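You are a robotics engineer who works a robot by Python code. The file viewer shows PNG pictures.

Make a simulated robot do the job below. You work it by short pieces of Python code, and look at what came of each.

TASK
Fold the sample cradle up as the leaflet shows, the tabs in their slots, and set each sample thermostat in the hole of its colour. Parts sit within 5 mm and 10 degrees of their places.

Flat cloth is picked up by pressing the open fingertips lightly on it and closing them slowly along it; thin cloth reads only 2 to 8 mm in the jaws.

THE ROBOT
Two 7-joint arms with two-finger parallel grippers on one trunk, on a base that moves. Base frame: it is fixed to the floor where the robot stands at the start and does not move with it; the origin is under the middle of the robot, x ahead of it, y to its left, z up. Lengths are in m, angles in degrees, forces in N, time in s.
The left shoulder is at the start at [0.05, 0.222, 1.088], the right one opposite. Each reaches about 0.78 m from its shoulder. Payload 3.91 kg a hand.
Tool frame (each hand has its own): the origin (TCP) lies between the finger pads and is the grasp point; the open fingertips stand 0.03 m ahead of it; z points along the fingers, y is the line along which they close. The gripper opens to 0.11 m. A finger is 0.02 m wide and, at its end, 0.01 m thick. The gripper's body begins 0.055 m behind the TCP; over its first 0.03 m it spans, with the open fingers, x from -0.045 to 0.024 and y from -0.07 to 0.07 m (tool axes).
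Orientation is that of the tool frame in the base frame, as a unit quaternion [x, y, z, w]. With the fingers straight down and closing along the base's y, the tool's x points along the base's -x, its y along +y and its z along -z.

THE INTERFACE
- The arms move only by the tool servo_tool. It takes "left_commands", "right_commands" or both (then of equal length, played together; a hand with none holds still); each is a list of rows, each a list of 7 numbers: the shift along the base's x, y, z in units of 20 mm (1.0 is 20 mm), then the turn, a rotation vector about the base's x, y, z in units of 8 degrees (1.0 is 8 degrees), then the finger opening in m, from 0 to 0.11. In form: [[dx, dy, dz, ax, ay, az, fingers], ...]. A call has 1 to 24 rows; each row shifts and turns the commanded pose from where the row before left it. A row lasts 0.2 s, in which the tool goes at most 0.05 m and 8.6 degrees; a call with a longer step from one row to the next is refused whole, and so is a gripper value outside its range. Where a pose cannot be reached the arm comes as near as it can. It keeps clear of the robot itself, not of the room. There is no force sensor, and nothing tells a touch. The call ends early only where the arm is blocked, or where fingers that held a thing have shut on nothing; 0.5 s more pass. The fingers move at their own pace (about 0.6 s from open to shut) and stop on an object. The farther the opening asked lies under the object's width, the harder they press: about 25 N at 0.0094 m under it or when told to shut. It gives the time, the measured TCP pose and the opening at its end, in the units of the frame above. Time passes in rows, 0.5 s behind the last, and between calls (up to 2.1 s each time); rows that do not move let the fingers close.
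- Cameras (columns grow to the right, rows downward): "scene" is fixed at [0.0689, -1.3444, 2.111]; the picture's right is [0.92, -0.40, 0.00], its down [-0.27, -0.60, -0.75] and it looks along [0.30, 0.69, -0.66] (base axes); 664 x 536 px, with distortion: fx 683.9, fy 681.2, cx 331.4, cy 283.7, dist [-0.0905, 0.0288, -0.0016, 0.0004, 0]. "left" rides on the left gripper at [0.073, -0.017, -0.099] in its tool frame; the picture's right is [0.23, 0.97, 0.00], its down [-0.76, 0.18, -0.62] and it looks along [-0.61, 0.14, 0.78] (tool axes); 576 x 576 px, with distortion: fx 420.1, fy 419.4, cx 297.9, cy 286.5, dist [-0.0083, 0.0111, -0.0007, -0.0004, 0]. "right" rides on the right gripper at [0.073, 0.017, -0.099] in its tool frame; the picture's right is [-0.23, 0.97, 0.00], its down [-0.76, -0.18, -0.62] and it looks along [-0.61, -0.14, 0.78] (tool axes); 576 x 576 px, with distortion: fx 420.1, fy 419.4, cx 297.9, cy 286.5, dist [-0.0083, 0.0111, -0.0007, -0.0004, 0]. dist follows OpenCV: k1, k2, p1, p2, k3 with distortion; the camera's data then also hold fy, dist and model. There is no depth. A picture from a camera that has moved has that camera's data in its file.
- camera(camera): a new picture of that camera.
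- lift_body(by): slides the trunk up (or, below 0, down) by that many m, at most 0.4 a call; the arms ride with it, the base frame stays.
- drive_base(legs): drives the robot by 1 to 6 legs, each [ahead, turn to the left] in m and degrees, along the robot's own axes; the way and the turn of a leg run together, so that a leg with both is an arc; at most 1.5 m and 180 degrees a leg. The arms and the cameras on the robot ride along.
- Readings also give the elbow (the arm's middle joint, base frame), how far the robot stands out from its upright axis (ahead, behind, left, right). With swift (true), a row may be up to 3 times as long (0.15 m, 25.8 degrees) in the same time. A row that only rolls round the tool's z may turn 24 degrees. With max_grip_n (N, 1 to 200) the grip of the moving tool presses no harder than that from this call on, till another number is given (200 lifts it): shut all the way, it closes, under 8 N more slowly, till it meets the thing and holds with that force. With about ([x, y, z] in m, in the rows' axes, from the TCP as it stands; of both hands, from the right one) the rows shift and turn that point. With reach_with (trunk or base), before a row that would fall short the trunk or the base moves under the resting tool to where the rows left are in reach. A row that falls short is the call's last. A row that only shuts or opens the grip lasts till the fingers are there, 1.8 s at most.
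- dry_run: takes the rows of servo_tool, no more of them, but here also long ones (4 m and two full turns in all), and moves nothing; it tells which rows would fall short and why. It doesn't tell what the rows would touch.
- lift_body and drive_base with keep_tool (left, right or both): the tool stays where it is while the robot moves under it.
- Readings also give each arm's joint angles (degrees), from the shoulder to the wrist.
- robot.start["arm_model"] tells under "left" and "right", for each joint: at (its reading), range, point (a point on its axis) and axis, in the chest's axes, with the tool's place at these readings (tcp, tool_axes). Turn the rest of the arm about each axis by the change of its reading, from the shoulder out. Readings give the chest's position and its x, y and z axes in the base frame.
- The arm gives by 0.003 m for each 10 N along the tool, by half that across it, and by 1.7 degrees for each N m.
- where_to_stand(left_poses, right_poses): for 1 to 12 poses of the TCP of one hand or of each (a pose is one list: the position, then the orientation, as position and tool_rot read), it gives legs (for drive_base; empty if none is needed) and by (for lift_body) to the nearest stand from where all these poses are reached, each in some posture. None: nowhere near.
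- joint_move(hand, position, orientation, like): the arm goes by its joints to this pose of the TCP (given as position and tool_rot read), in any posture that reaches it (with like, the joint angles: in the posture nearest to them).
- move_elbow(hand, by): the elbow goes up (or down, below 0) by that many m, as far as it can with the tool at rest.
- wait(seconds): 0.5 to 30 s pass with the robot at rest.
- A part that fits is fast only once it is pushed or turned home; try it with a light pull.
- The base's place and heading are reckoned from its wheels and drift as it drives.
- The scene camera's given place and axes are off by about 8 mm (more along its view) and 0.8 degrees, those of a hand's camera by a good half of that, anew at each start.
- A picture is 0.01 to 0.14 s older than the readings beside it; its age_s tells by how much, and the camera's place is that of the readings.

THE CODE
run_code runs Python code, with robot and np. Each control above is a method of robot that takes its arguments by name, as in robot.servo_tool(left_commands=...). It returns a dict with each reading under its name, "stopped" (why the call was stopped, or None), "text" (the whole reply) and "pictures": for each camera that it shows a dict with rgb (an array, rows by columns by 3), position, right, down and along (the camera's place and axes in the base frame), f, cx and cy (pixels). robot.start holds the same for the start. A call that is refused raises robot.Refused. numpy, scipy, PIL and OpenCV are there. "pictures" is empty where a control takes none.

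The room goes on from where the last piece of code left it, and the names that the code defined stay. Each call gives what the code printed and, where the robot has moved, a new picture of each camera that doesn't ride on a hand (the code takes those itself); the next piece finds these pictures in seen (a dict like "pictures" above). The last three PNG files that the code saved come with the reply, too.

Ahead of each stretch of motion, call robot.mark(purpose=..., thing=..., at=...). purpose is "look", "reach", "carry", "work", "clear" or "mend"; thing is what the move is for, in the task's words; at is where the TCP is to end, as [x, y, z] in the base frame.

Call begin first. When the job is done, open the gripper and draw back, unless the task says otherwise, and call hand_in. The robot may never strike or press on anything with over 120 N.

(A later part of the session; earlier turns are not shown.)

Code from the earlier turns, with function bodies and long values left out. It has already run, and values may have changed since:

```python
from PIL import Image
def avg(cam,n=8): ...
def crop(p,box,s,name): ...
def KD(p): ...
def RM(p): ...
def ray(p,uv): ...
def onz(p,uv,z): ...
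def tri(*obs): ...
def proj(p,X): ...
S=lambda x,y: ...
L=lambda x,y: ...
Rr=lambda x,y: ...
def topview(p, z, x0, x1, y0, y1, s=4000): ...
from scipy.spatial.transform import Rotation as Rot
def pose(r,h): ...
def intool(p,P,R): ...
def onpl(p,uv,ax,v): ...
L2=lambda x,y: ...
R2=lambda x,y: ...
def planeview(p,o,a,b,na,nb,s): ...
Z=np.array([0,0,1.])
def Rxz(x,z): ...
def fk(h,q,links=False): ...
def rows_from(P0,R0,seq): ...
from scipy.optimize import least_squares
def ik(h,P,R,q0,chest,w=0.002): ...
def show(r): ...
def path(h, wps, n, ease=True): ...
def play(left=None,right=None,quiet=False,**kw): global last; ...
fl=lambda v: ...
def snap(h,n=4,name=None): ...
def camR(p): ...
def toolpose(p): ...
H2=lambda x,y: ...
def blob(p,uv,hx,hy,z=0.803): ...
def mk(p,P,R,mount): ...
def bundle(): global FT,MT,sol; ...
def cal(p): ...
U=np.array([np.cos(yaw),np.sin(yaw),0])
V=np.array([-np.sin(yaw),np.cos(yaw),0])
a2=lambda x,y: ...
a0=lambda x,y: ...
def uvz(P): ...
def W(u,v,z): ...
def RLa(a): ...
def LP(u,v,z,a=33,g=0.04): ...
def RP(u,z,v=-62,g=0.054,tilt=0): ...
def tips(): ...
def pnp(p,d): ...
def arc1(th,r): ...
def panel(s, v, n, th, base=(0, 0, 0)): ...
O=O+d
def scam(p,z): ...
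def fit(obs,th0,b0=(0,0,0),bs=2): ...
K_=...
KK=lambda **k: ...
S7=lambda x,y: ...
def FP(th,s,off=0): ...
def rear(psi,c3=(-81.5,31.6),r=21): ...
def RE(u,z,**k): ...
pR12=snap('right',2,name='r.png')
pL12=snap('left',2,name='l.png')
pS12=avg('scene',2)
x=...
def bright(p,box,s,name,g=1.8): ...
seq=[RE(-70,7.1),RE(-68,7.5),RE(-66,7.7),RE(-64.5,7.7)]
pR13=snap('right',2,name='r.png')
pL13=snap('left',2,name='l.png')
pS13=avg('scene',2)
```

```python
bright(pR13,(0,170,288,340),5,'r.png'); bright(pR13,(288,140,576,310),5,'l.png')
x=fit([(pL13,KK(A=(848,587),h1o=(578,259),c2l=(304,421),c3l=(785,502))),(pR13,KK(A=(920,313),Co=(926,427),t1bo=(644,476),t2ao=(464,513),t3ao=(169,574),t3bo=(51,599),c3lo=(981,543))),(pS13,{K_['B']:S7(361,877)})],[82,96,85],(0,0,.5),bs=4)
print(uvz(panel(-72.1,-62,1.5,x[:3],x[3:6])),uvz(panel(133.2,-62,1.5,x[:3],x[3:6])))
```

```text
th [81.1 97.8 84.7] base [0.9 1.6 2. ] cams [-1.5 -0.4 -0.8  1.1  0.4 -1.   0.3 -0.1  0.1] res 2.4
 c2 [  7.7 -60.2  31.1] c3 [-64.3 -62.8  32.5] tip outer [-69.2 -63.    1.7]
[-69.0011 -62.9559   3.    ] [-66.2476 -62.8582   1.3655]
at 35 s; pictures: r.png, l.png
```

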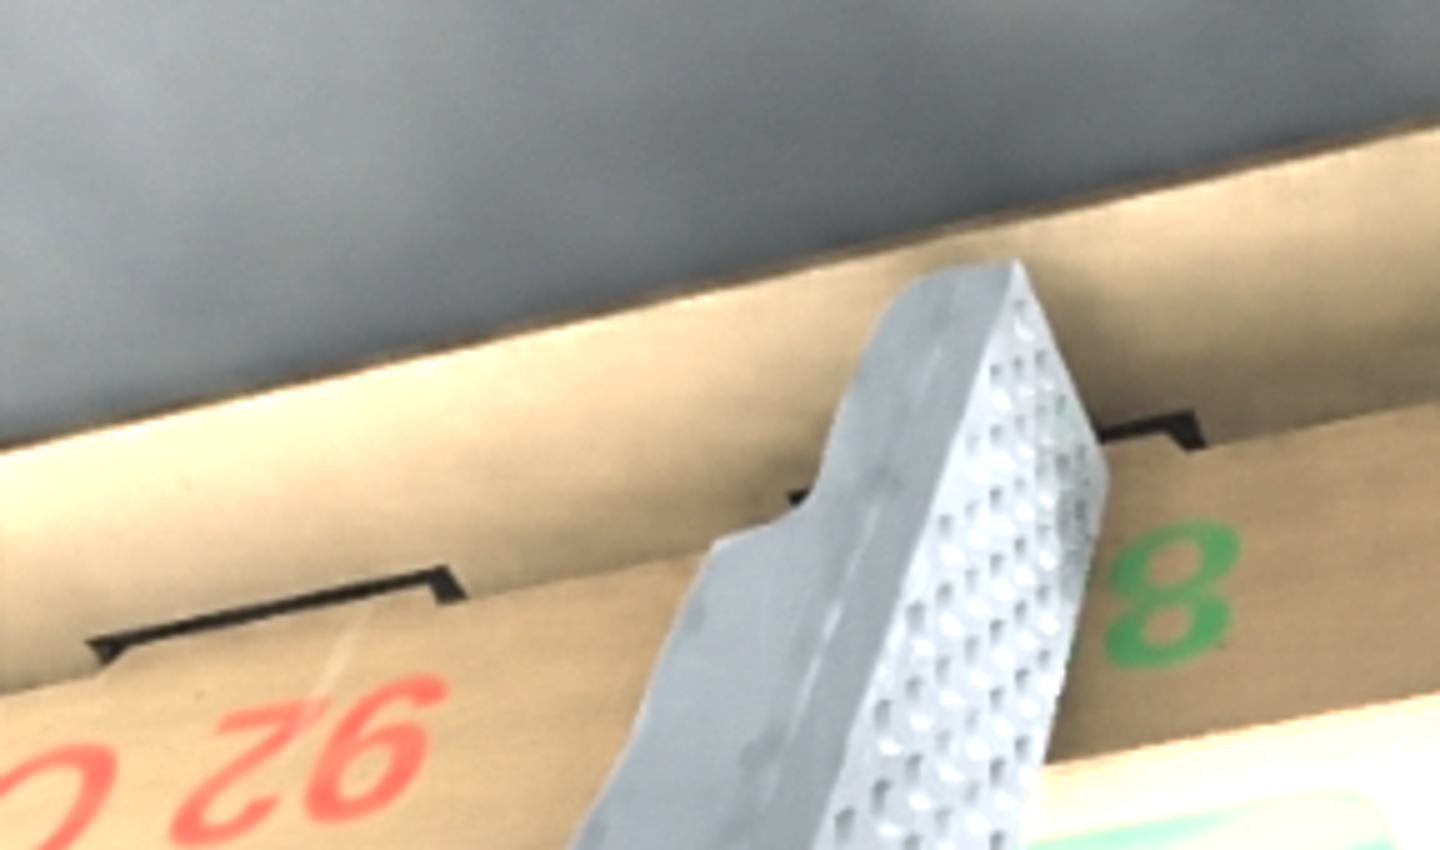

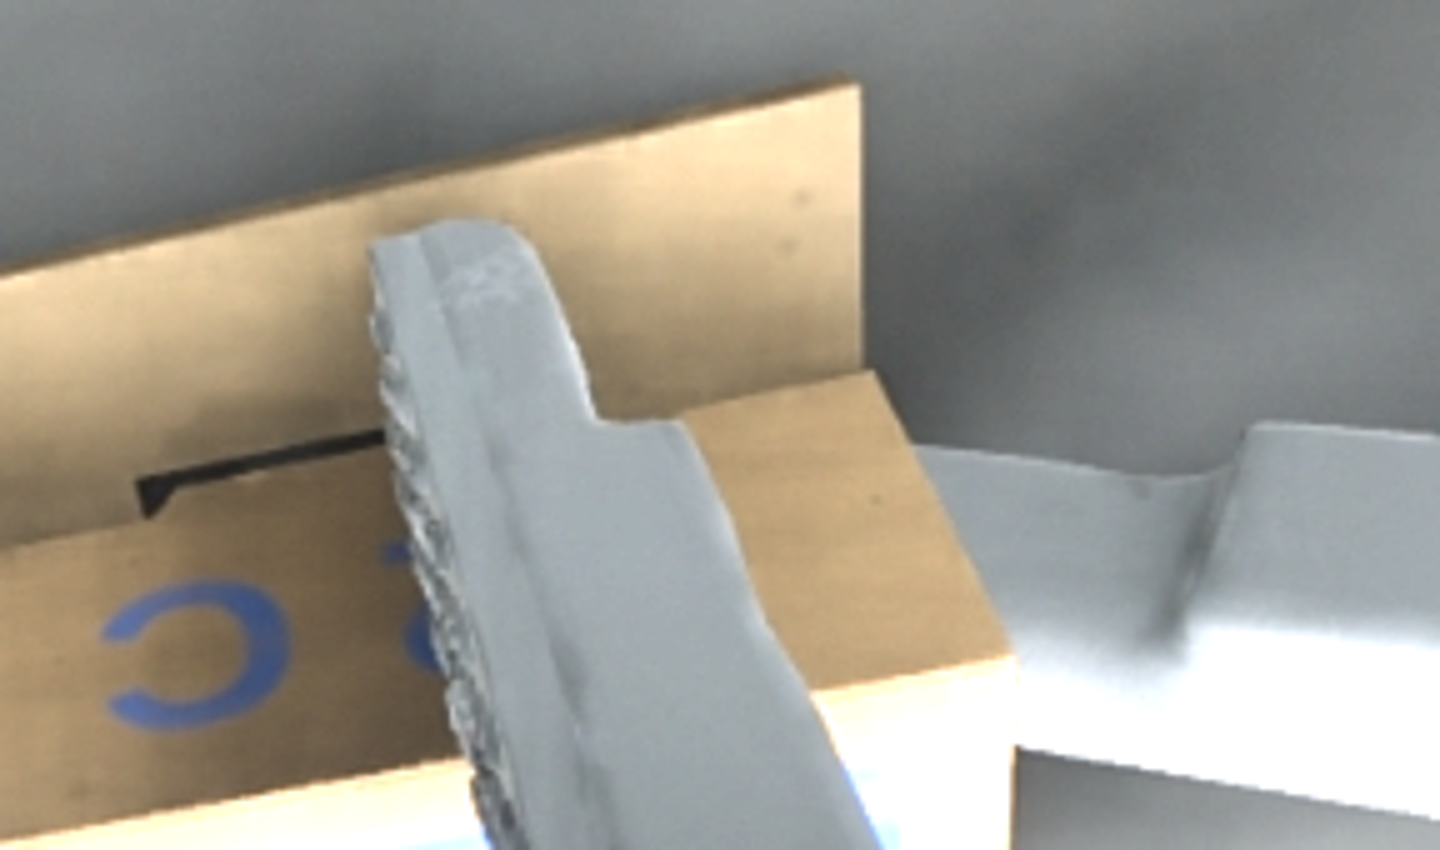

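```python
seq=[RE(-65.3,6.8),RE(-66.2,5.8),RE(-67,4.8)]
robot.mark(purpose='work',thing='sample cradle, tabs into slots',at=fl(seq[-1][0]))
r=play(right=seq)
pR14=snap('right',2,name='r.png'); pL14=snap('left',2,name='l.png'); tips()
bright(pR14,(0,170,288,340),5,'a.png')
```

```text
stopped None t 35.3 base [0.1726, 0.0026, -0.4]
left [0.5337 0.0556 0.8264] err mm [ 3.4 -0.1  5.6] deg [-0.9 -0.4  0.4] g 0.0386 [59.6, 56.8, -87.3, 118.4, -74.7, 28.5, -49.8] [0.3808, 0.4573, 0.9955]
right [ 0.4939 -0.0241  0.8353] err mm [-2.8 -0.3  1. ] deg [-0.   0.5  0.8] g 0.0543 [82.5, 21.3, -94.8, 116.8, -99.1, 86.5, -88.4] [0.5108, -0.3118, 1.0463]
L tips [array([-10.5,  -5. ,   2. ]), array([-59.1,  -5.4,   1.7])]
R front edges [array([-89.6, -94.4,   5.3]), array([-90.5, -30.1,   5.3])]
at 35 s; pictures: scene, r.png, l.png, a.png
```

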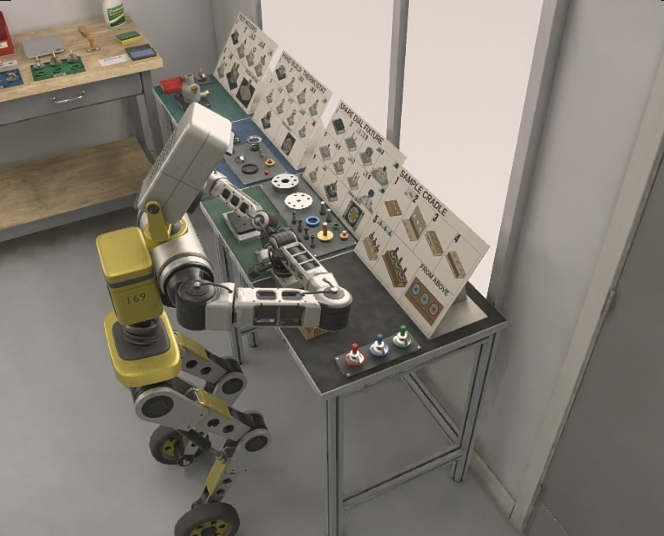

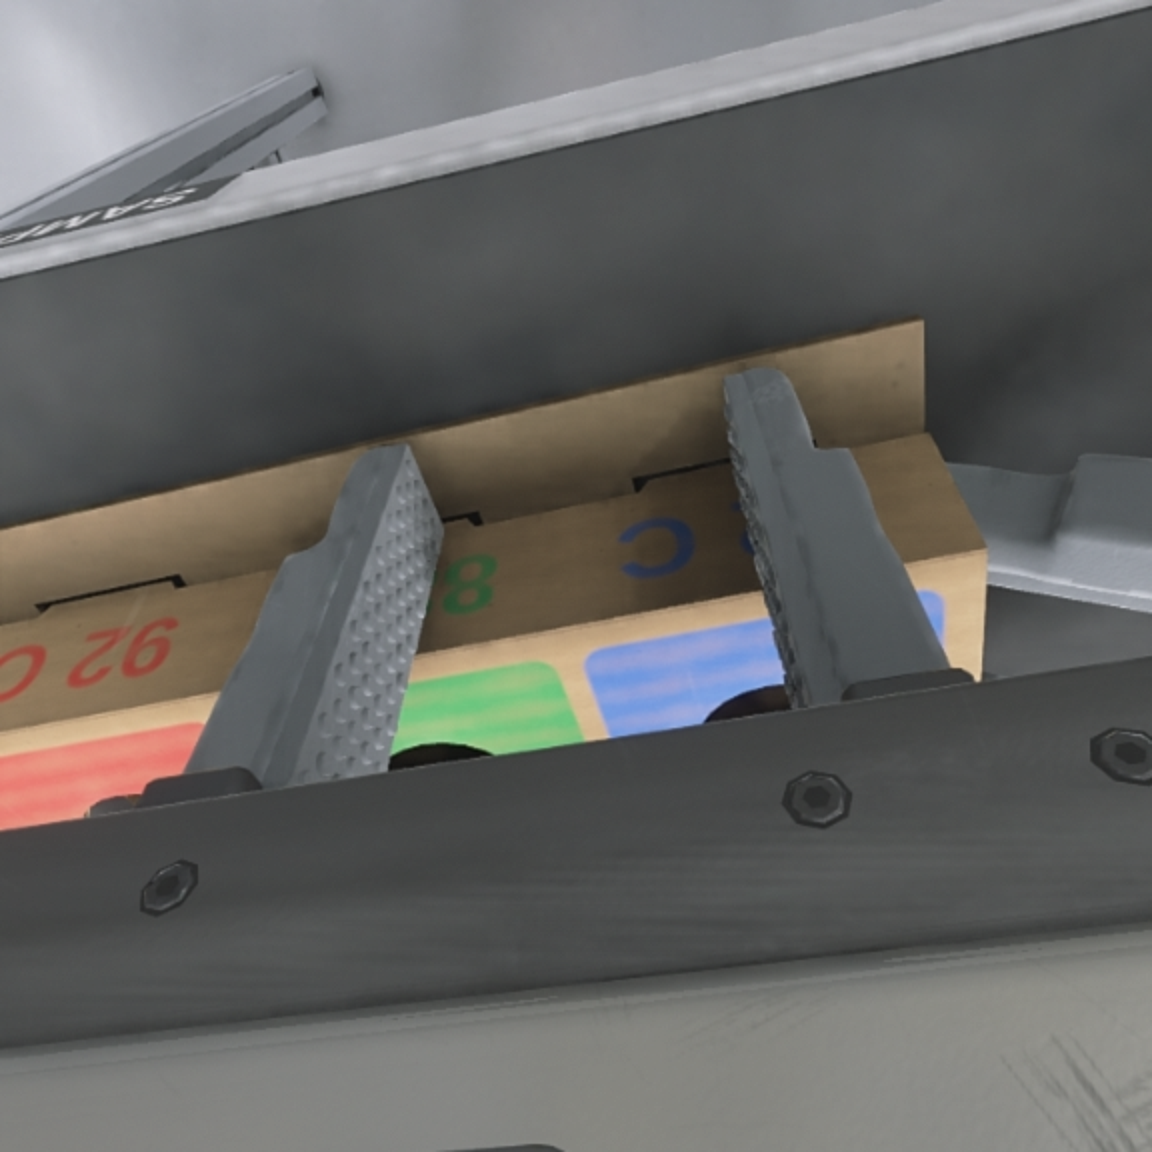

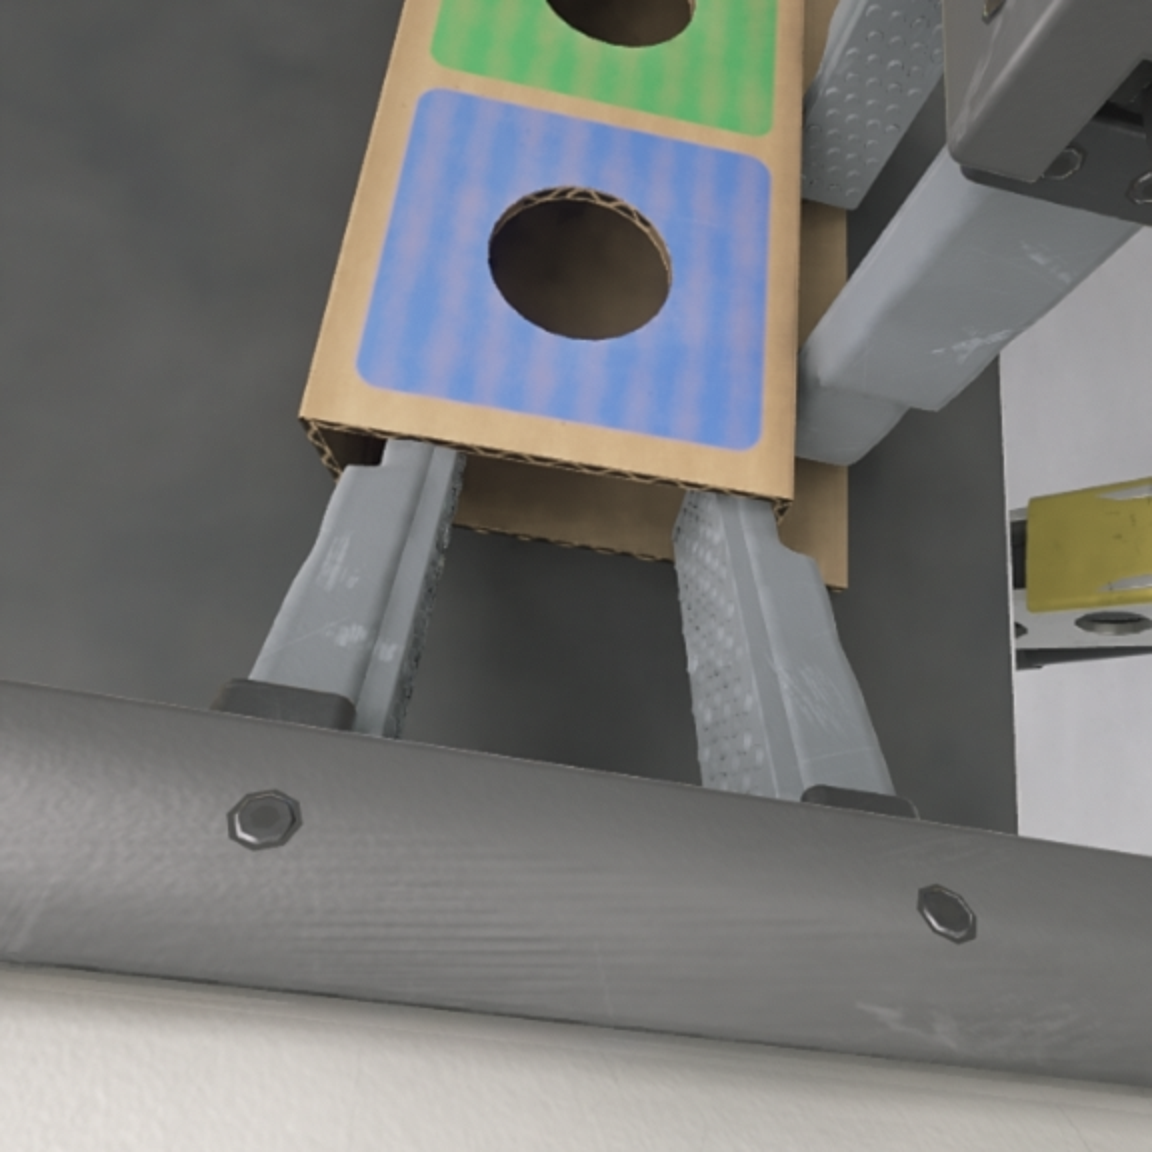

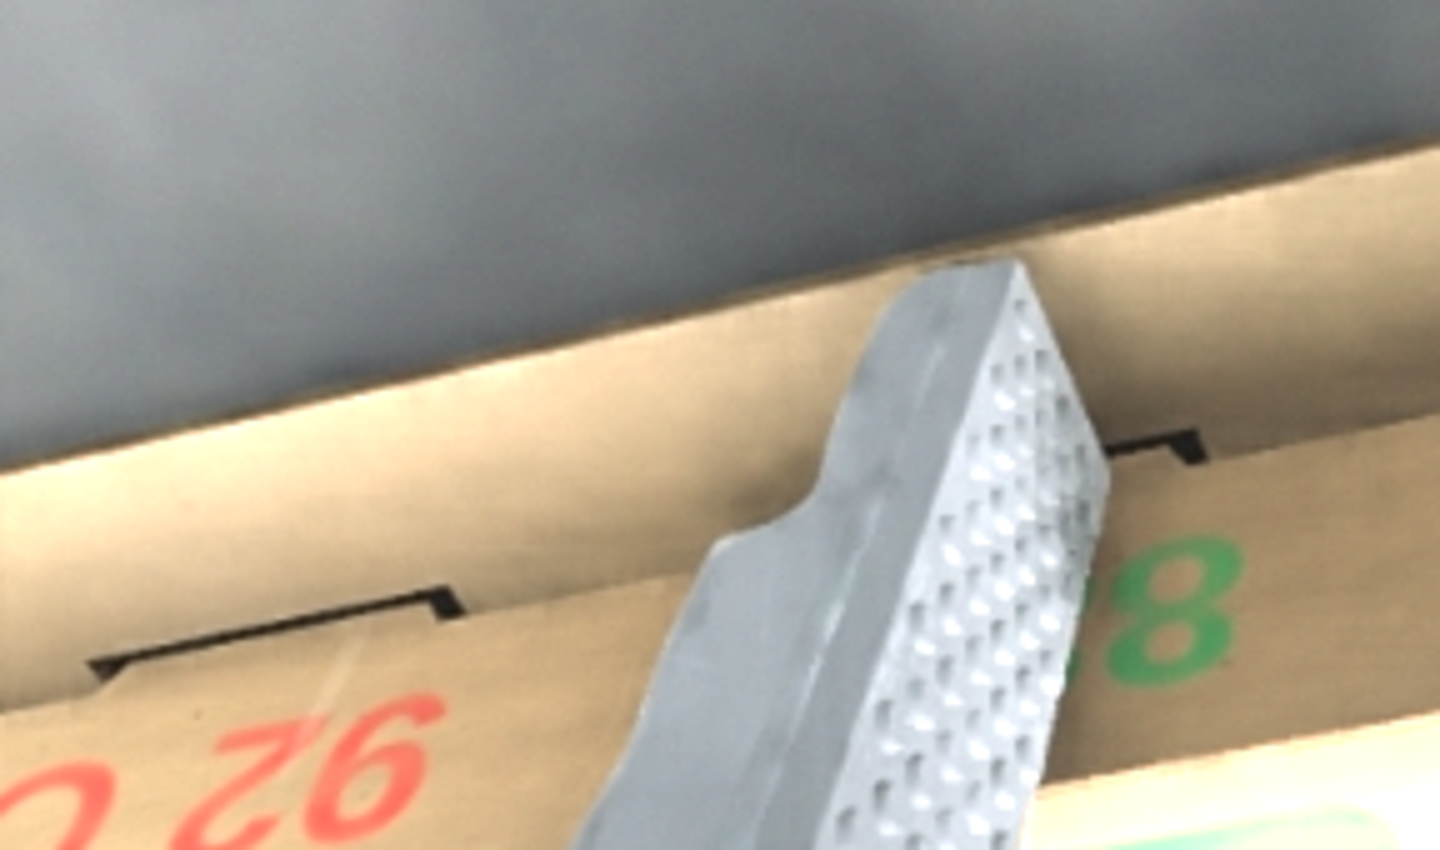

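```python
b5=lambda x,y:(x/5-.5,170+y/5-.5)
def basecam(p,d):
    P0,R0=toolpose(p); X=np.array([W(*k) for k in d]); uv=np.array(list(d.values()))
    def f(z): return np.r_[(proj(mk(p,P0+z[:3],Rot.from_rotvec(z[3:])*R0,MT[p['hand']]),X)-uv).ravel()/.3,z/[.01,.01,.001,.002,.002,.1]]
    s=least_squares(f,np.zeros(6),x_scale=1e-3); P=P0+s.x[:3]; R=Rot.from_rotvec(s.x[3:])*R0
    print('pnp',(s.x[:3]*1000).round(1),np.degrees(s.x[3:]).round(2),'res',np.abs(s.fun[:-6]).max()*.3,'rear edge',uvz(P+R.apply([-.01,0.03,.03])).round(1))
    return mk(p,P,R,MT[p['hand']])
cR=basecam(pR14,{(-92.6,0,3):H2(924,321),(-74.4,-147.4,3):b5(447,584),(-74.4,-180.7,3):b5(85,662),(-74.4,-83.4,3):b5(1197,428),(-74.4,-52.8,3):H2(633,479)})
v0=O@V
def onv(p,uv,v):
    o,d=ray(p,uv); return uvz(o+d*(v0+v/1000-o@V)/(d@V)).round(1)
print('t3a',onv(cR,b5(428,602),-149.8),'t3b',onv(cR,b5(128,663),-178.4),'Co',onv(cR,H2(930.5,432),0),'c3',onv(cR,H2(986,548),0))
cl=cal(pL14); Q=Rot.from_rotvec([0,0,-np.radians(2.0)])
for k in('right','down','along'): cl[k]=Q.apply(cl[k])
cl['position']=cl['position']+W(-92.6,0,3)-onz(cl,H2(847,587),O[2]+.003)
print('tri c3',uvz(tri((cR,H2(986,549)),(cl,H2(794,499)))[0]))
v=planeview(cl,W(25,0,50),-U,-Z,0.13,0.06,10000)
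v2=planeview(cR,W(25,0,50),-U,-Z,0.13,0.06,10000)
Image.fromarray(np.vstack([v,v2])).save('a.png')
```

```text
pnp [-3.4 -0.1  0.3] [ 0.12  0.01 -1.68] res 0.49896486401669904 rear edge [-72.4 -32.1   5.2]
t3a [ -73.1 -149.8    2.9] t3b [ -72.8 -178.4    2.2] Co [-73.4  -0.    6.4] c3 [-67.9  -0.   33.5]
tri c3 [-68.2525  -0.2212  34.1091]
at 35 s; pictures: a.png
```

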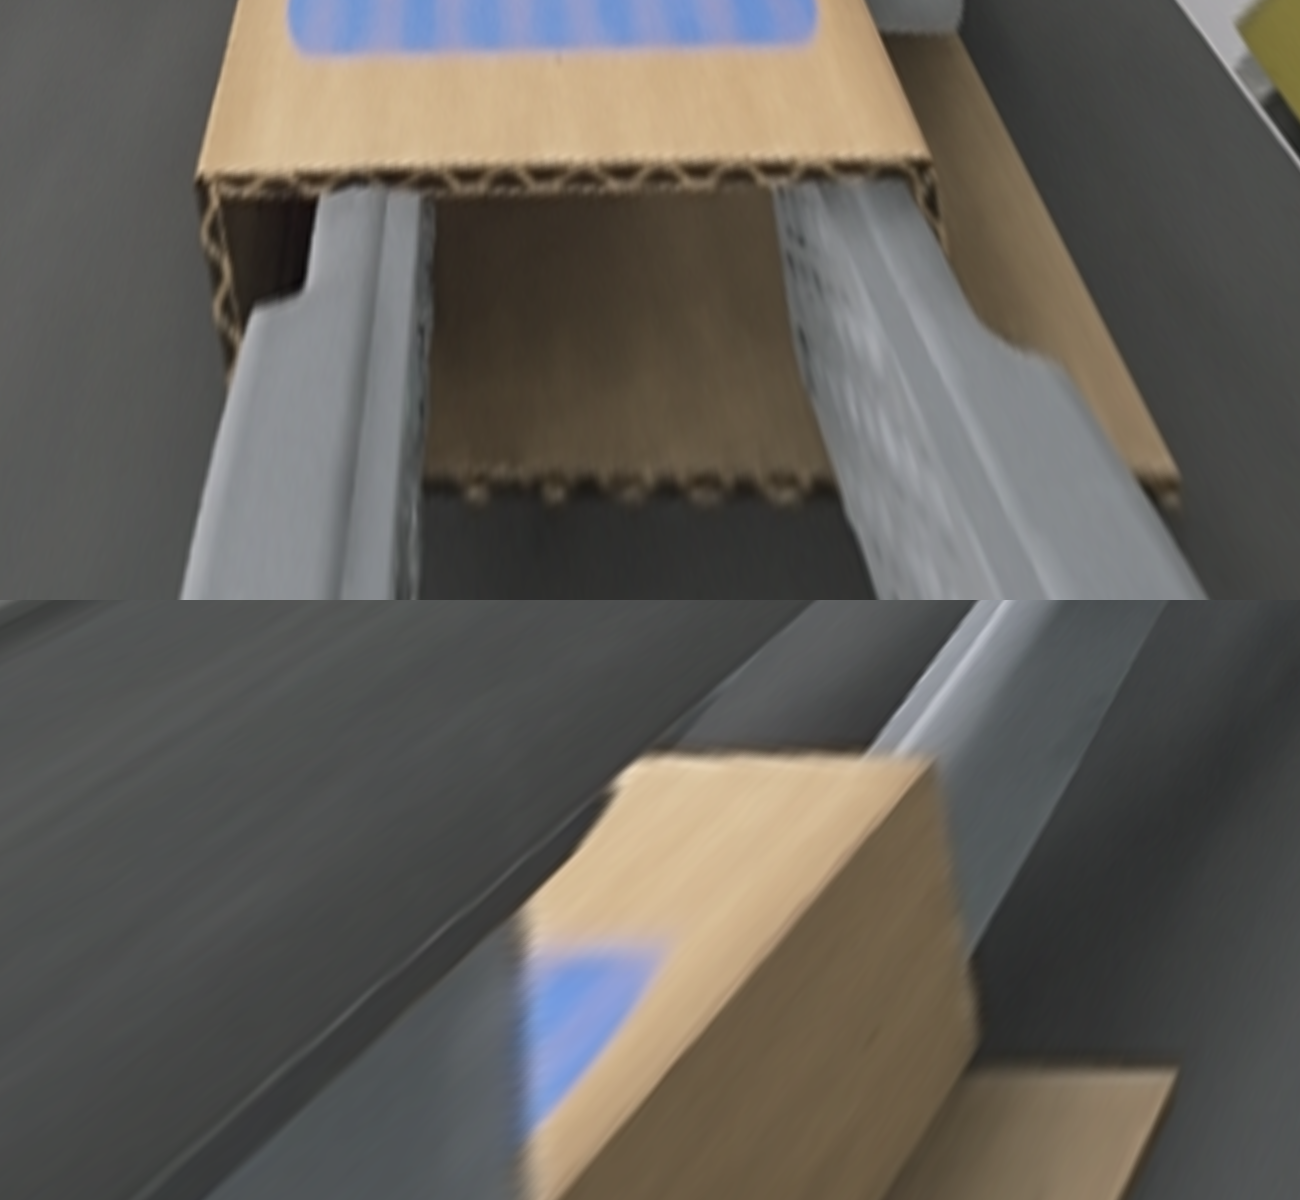

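```python
Ls=[LP(-38.5,-4.0,-3.5,g=0.046),LP(-38.5,-2.0,-3.5,g=0.046),LP(-38.5,-0.8,-3.5,g=0.046)]; Ls+=[Ls[-1]]*2
Rs=[RE(-67,4.8),RE(-67,4.8),RE(-67.2,4.2),RE(-67.5,3.4),RE(-67.7,3.0)]
robot.mark(purpose='work',thing='sample cradle, tabs into slots',at=fl(Rs[-1][0]))
r=play(left=Ls,right=Rs)
pR15=snap('right',2,name='r.png'); pL15=snap('left',2,name='l.png'); tips()
bright(pR15,(0,170,288,340),5,'a.png')
```

```text
stopped None t 36.7 base [0.1726, 0.0025, -0.4]
left [0.531  0.0566 0.8268] err mm [ 0.9 -2.8  5.5] deg [-0.9 -0.3  0.7] g 0.0438 [59.5, 57.0, -87.3, 118.6, -74.7, 28.3, -49.7] [0.3809, 0.463, 0.9971]
right [ 0.4938 -0.0256  0.8347] err mm [-2.2 -1.8  2.2] deg [0.2 0.6 0.8] g 0.0543 [82.3, 21.4, -94.9, 117.1, -99.3, 86.3, -88.2] [0.5103, -0.313, 1.0472]
L tips [array([-10.5,  -3.7,   2.4]), array([-64.3,  -4.3,   2.2])]
R front edges [array([-89.9, -95.8,   4.6]), array([-90.7, -31.5,   4.8])]
at 37 s; pictures: scene, r.png, l.png, a.png
```

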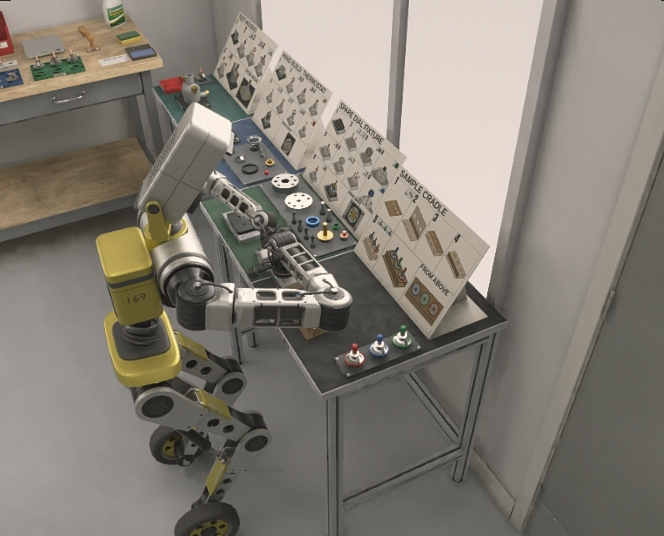

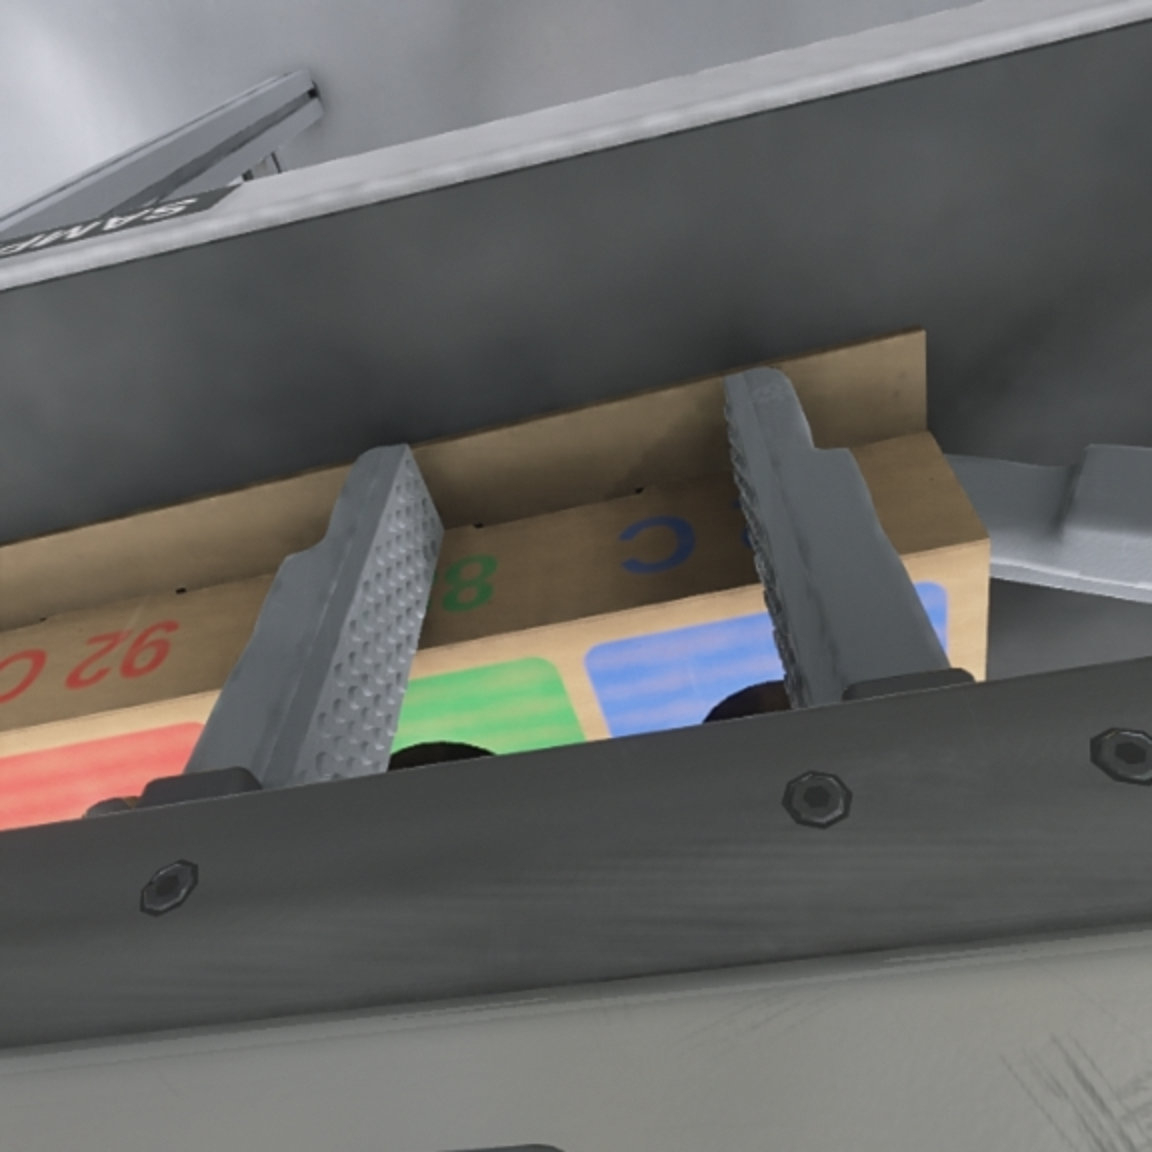

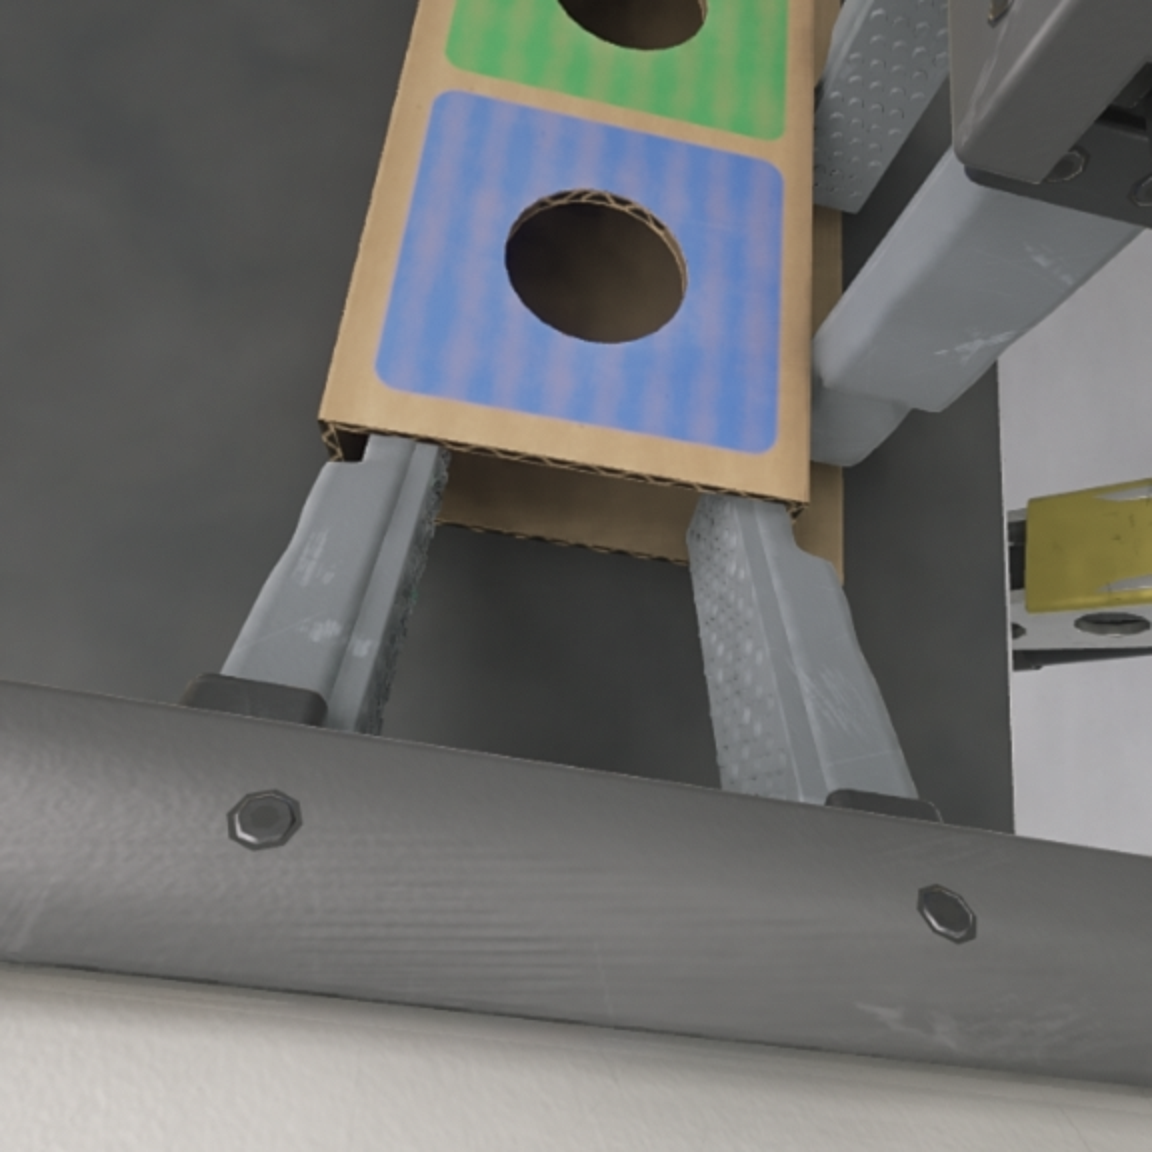

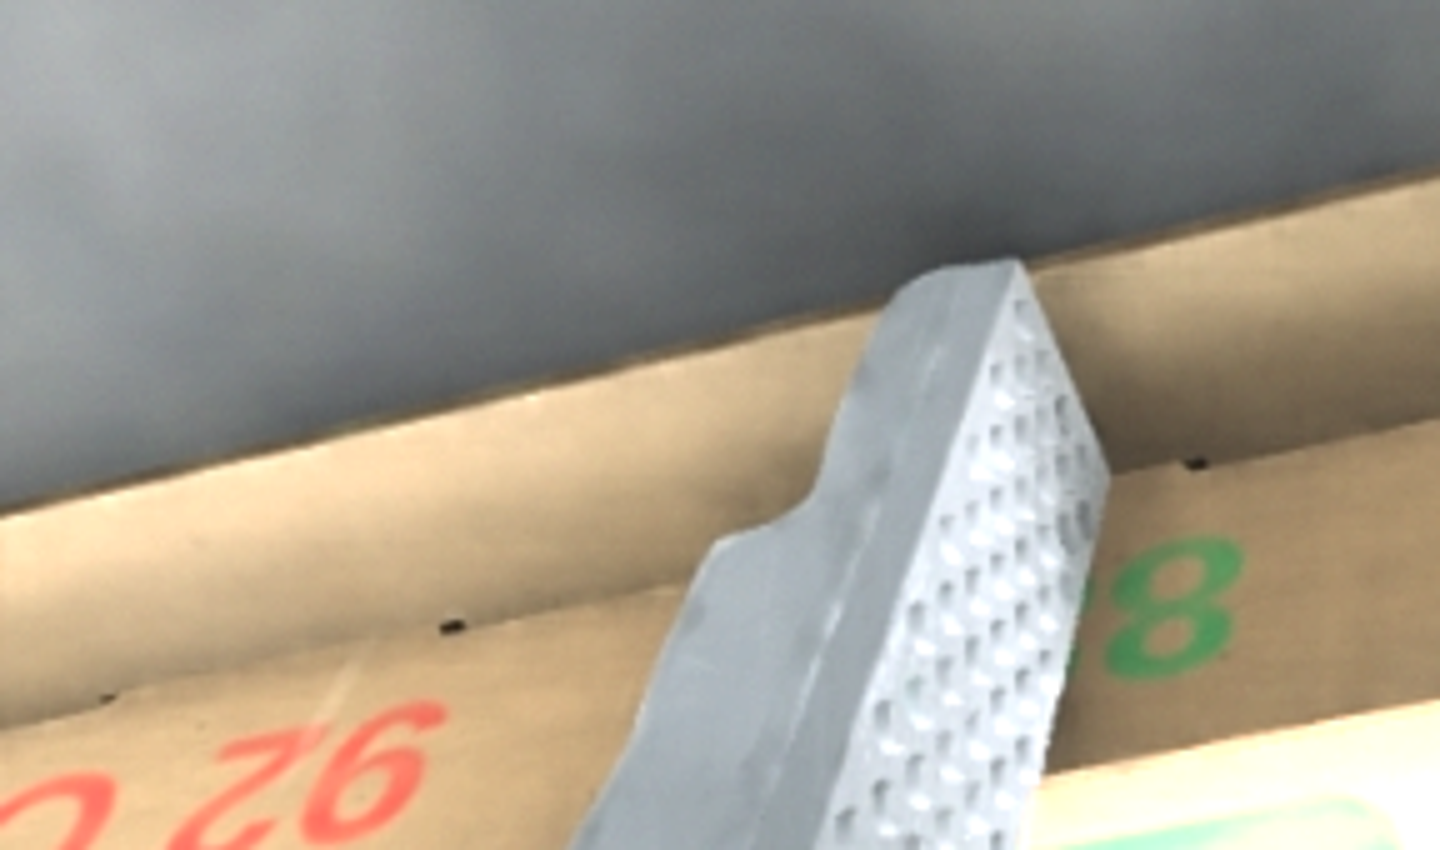

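```python
def profile(pR,pL,Ar,Al,s3l,s2l,s1r,yawb):
    global cR,cl
    cR=basecam(pR,{(-92.6,0,3):Ar,(-74.4,-147.4,3):s3l,(-74.4,-83.4,3):s2l,(-74.4,-52.8,3):s1r})
    cl=cal(pL); Q=Rot.from_rotvec([0,0,-np.radians(yawb)])
    for k in('right','down','along'): cl[k]=Q.apply(cl[k])
    cl['position']=cl['position']+W(-92.6,0,3)-onz(cl,Al,O[2]+.003)
    v=planeview(cl,W(25,0,50),-U,-Z,0.13,0.06,10000); v2=planeview(cR,W(25,0,50),-U,-Z,0.13,0.06,10000)
    Image.fromarray(np.vstack([v,v2])).save('a.png')
profile(pR15,pL15,H2(925,330),H2(843,586),b5(463,618),b5(1205,457),H2(636,489),2.0)
print('Co',onv(cR,H2(930,430),0),'c3',onv(cR,H2(990,538),0),'tri c3',uvz(tri((cR,H2(990,539)),(cl,H2(808,502)))[0]))
bright(pR15,(400,150,520,290),9,'r.png')
```

```text
pnp [-3.9  1.   0.3] [-0.06 -0.01 -2.26] res 0.37731806437329857 rear edge [-74.1 -32.2   4.5]
Co [-74.7   0.    5.1] c3 [-71.8   0.   33.8] tri c3 [-71.4788  -0.0558  33.7284]
at 37 s; pictures: a.png, r.png
```

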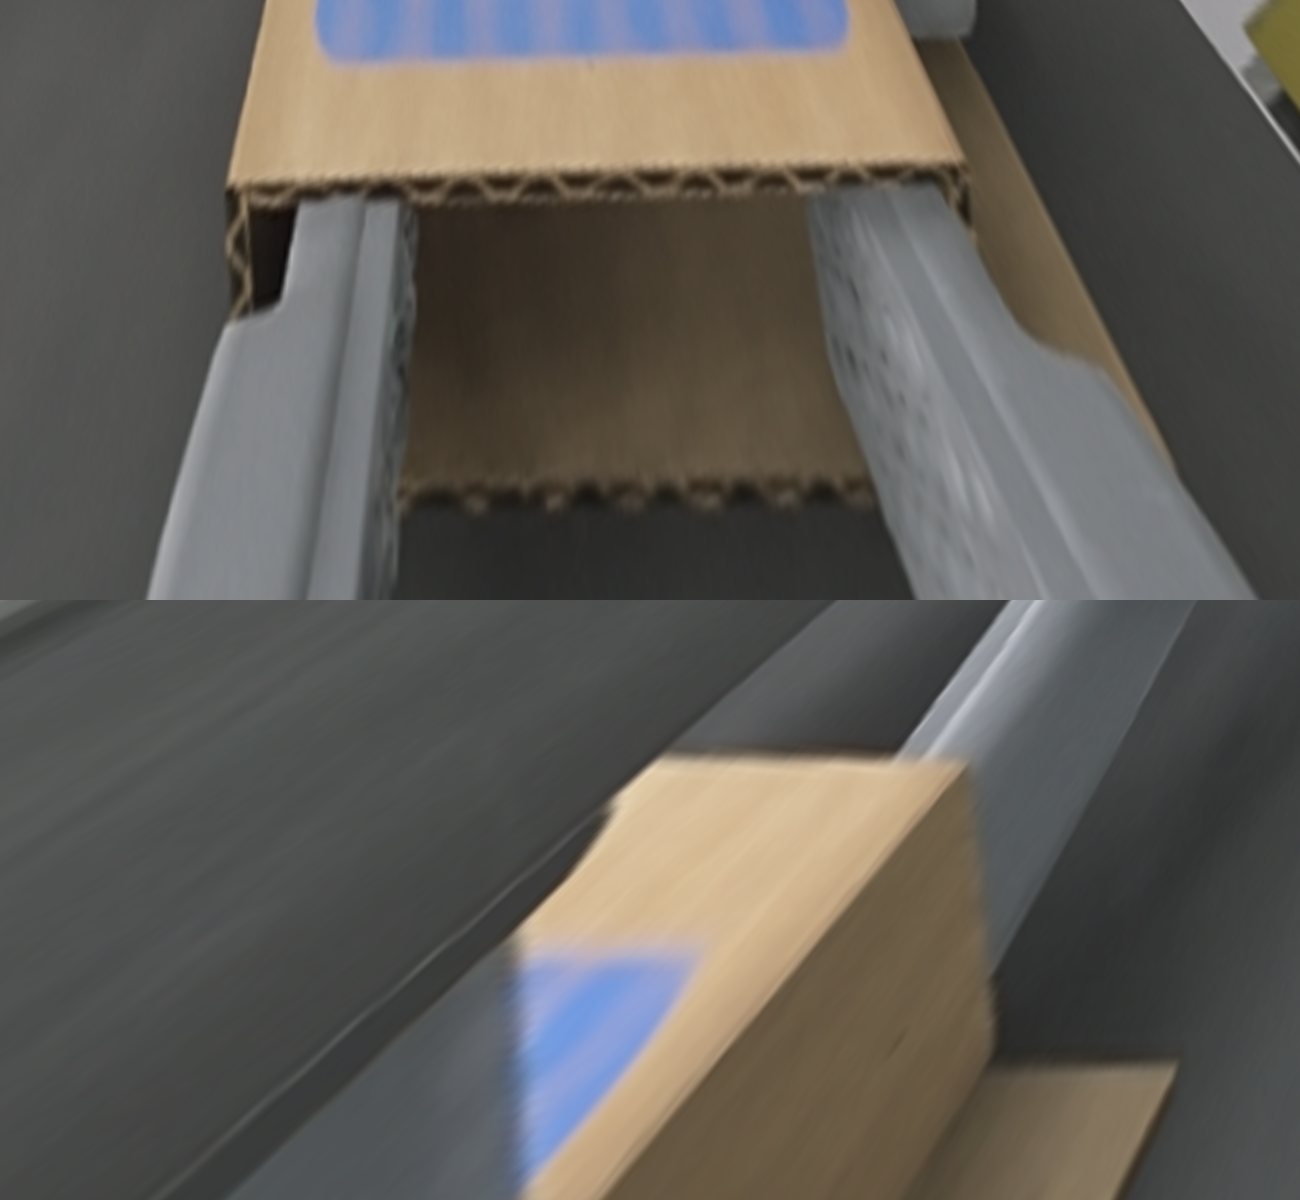

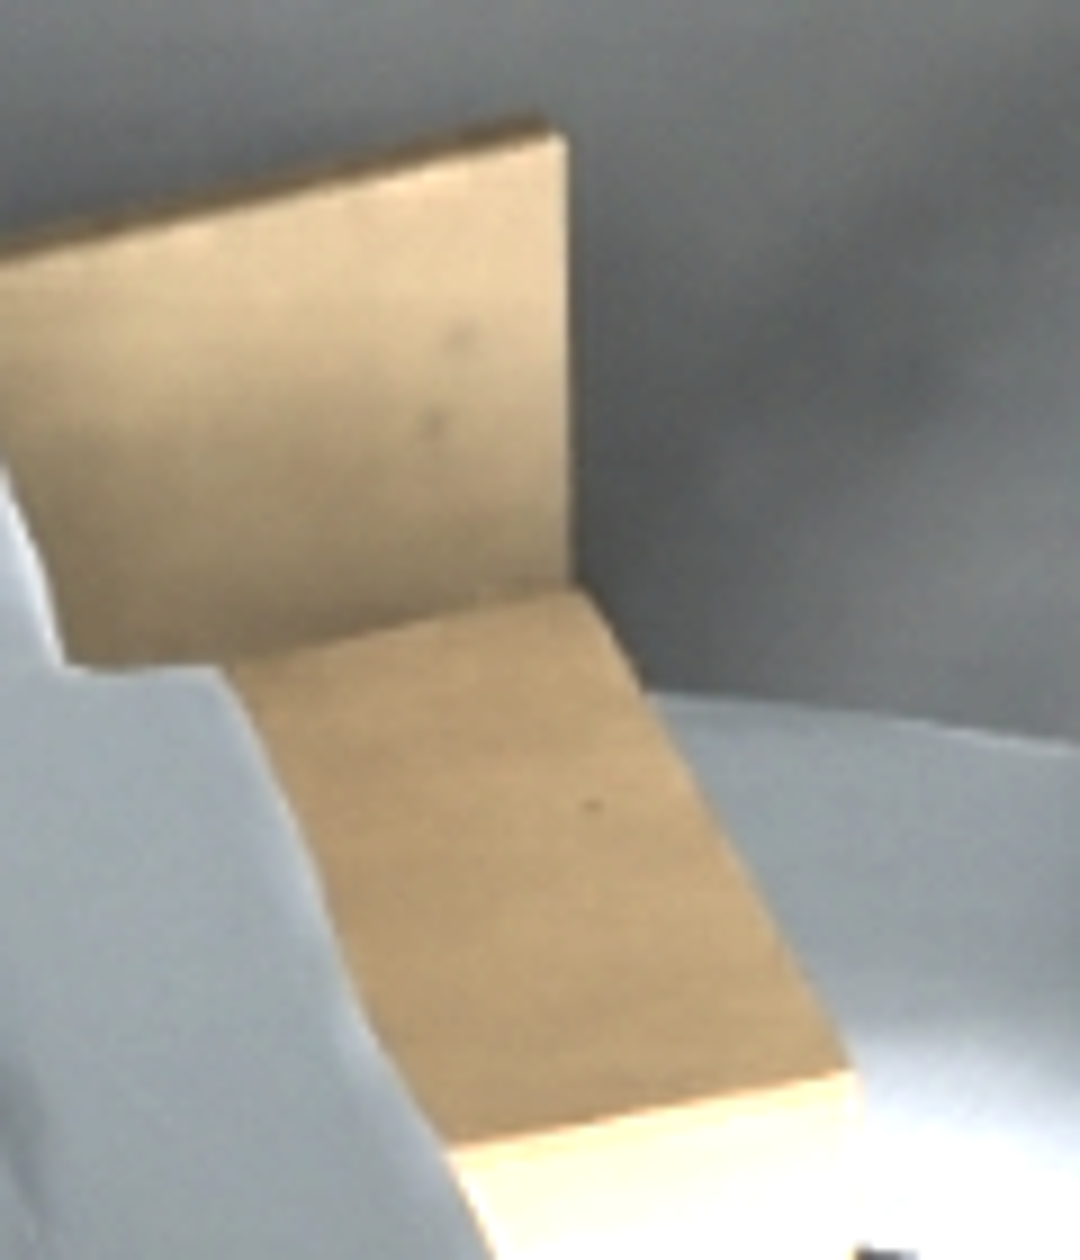

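```python
Rs=[RE(-70,3.6),RE(-73,4.6),RE(-76,6)]
robot.mark(purpose='work',thing='sample cradle, tabs into slots',at=fl(Rs[-1][0]))
r=play(right=Rs)
pR16=snap('right',2,name='r.png'); pL16=snap('left',2,name='l.png'); tips()
bright(pR16,(0,170,288,340),5,'a.png')
```

```text
stopped None t 37.6 base [0.1726, 0.0026, -0.4]
left [0.5307 0.057  0.8269] err mm [ 0.6 -2.4  5.6] deg [-1.  -0.3  0.6] g 0.0445 [59.5, 57.1, -87.2, 118.6, -74.4, 28.5, -50.0] [0.3809, 0.463, 0.9971]
right [ 0.487  -0.025   0.8344] err mm [-0.7 -0.7 -1.1] deg [-0.1  0.1  0.2] g 0.0545 [82.4, 21.2, -95.0, 118.5, -99.8, 86.7, -86.1] [0.5076, -0.3141, 1.0444]
L tips [array([-10.5,  -3.4,   2.5]), array([-65. ,  -3.9,   2.3])]
R front edges [array([-96.7, -94.9,   4.4]), array([-96.9, -30.4,   4.3])]
at 38 s; pictures: scene, r.png, l.png, a.png
```

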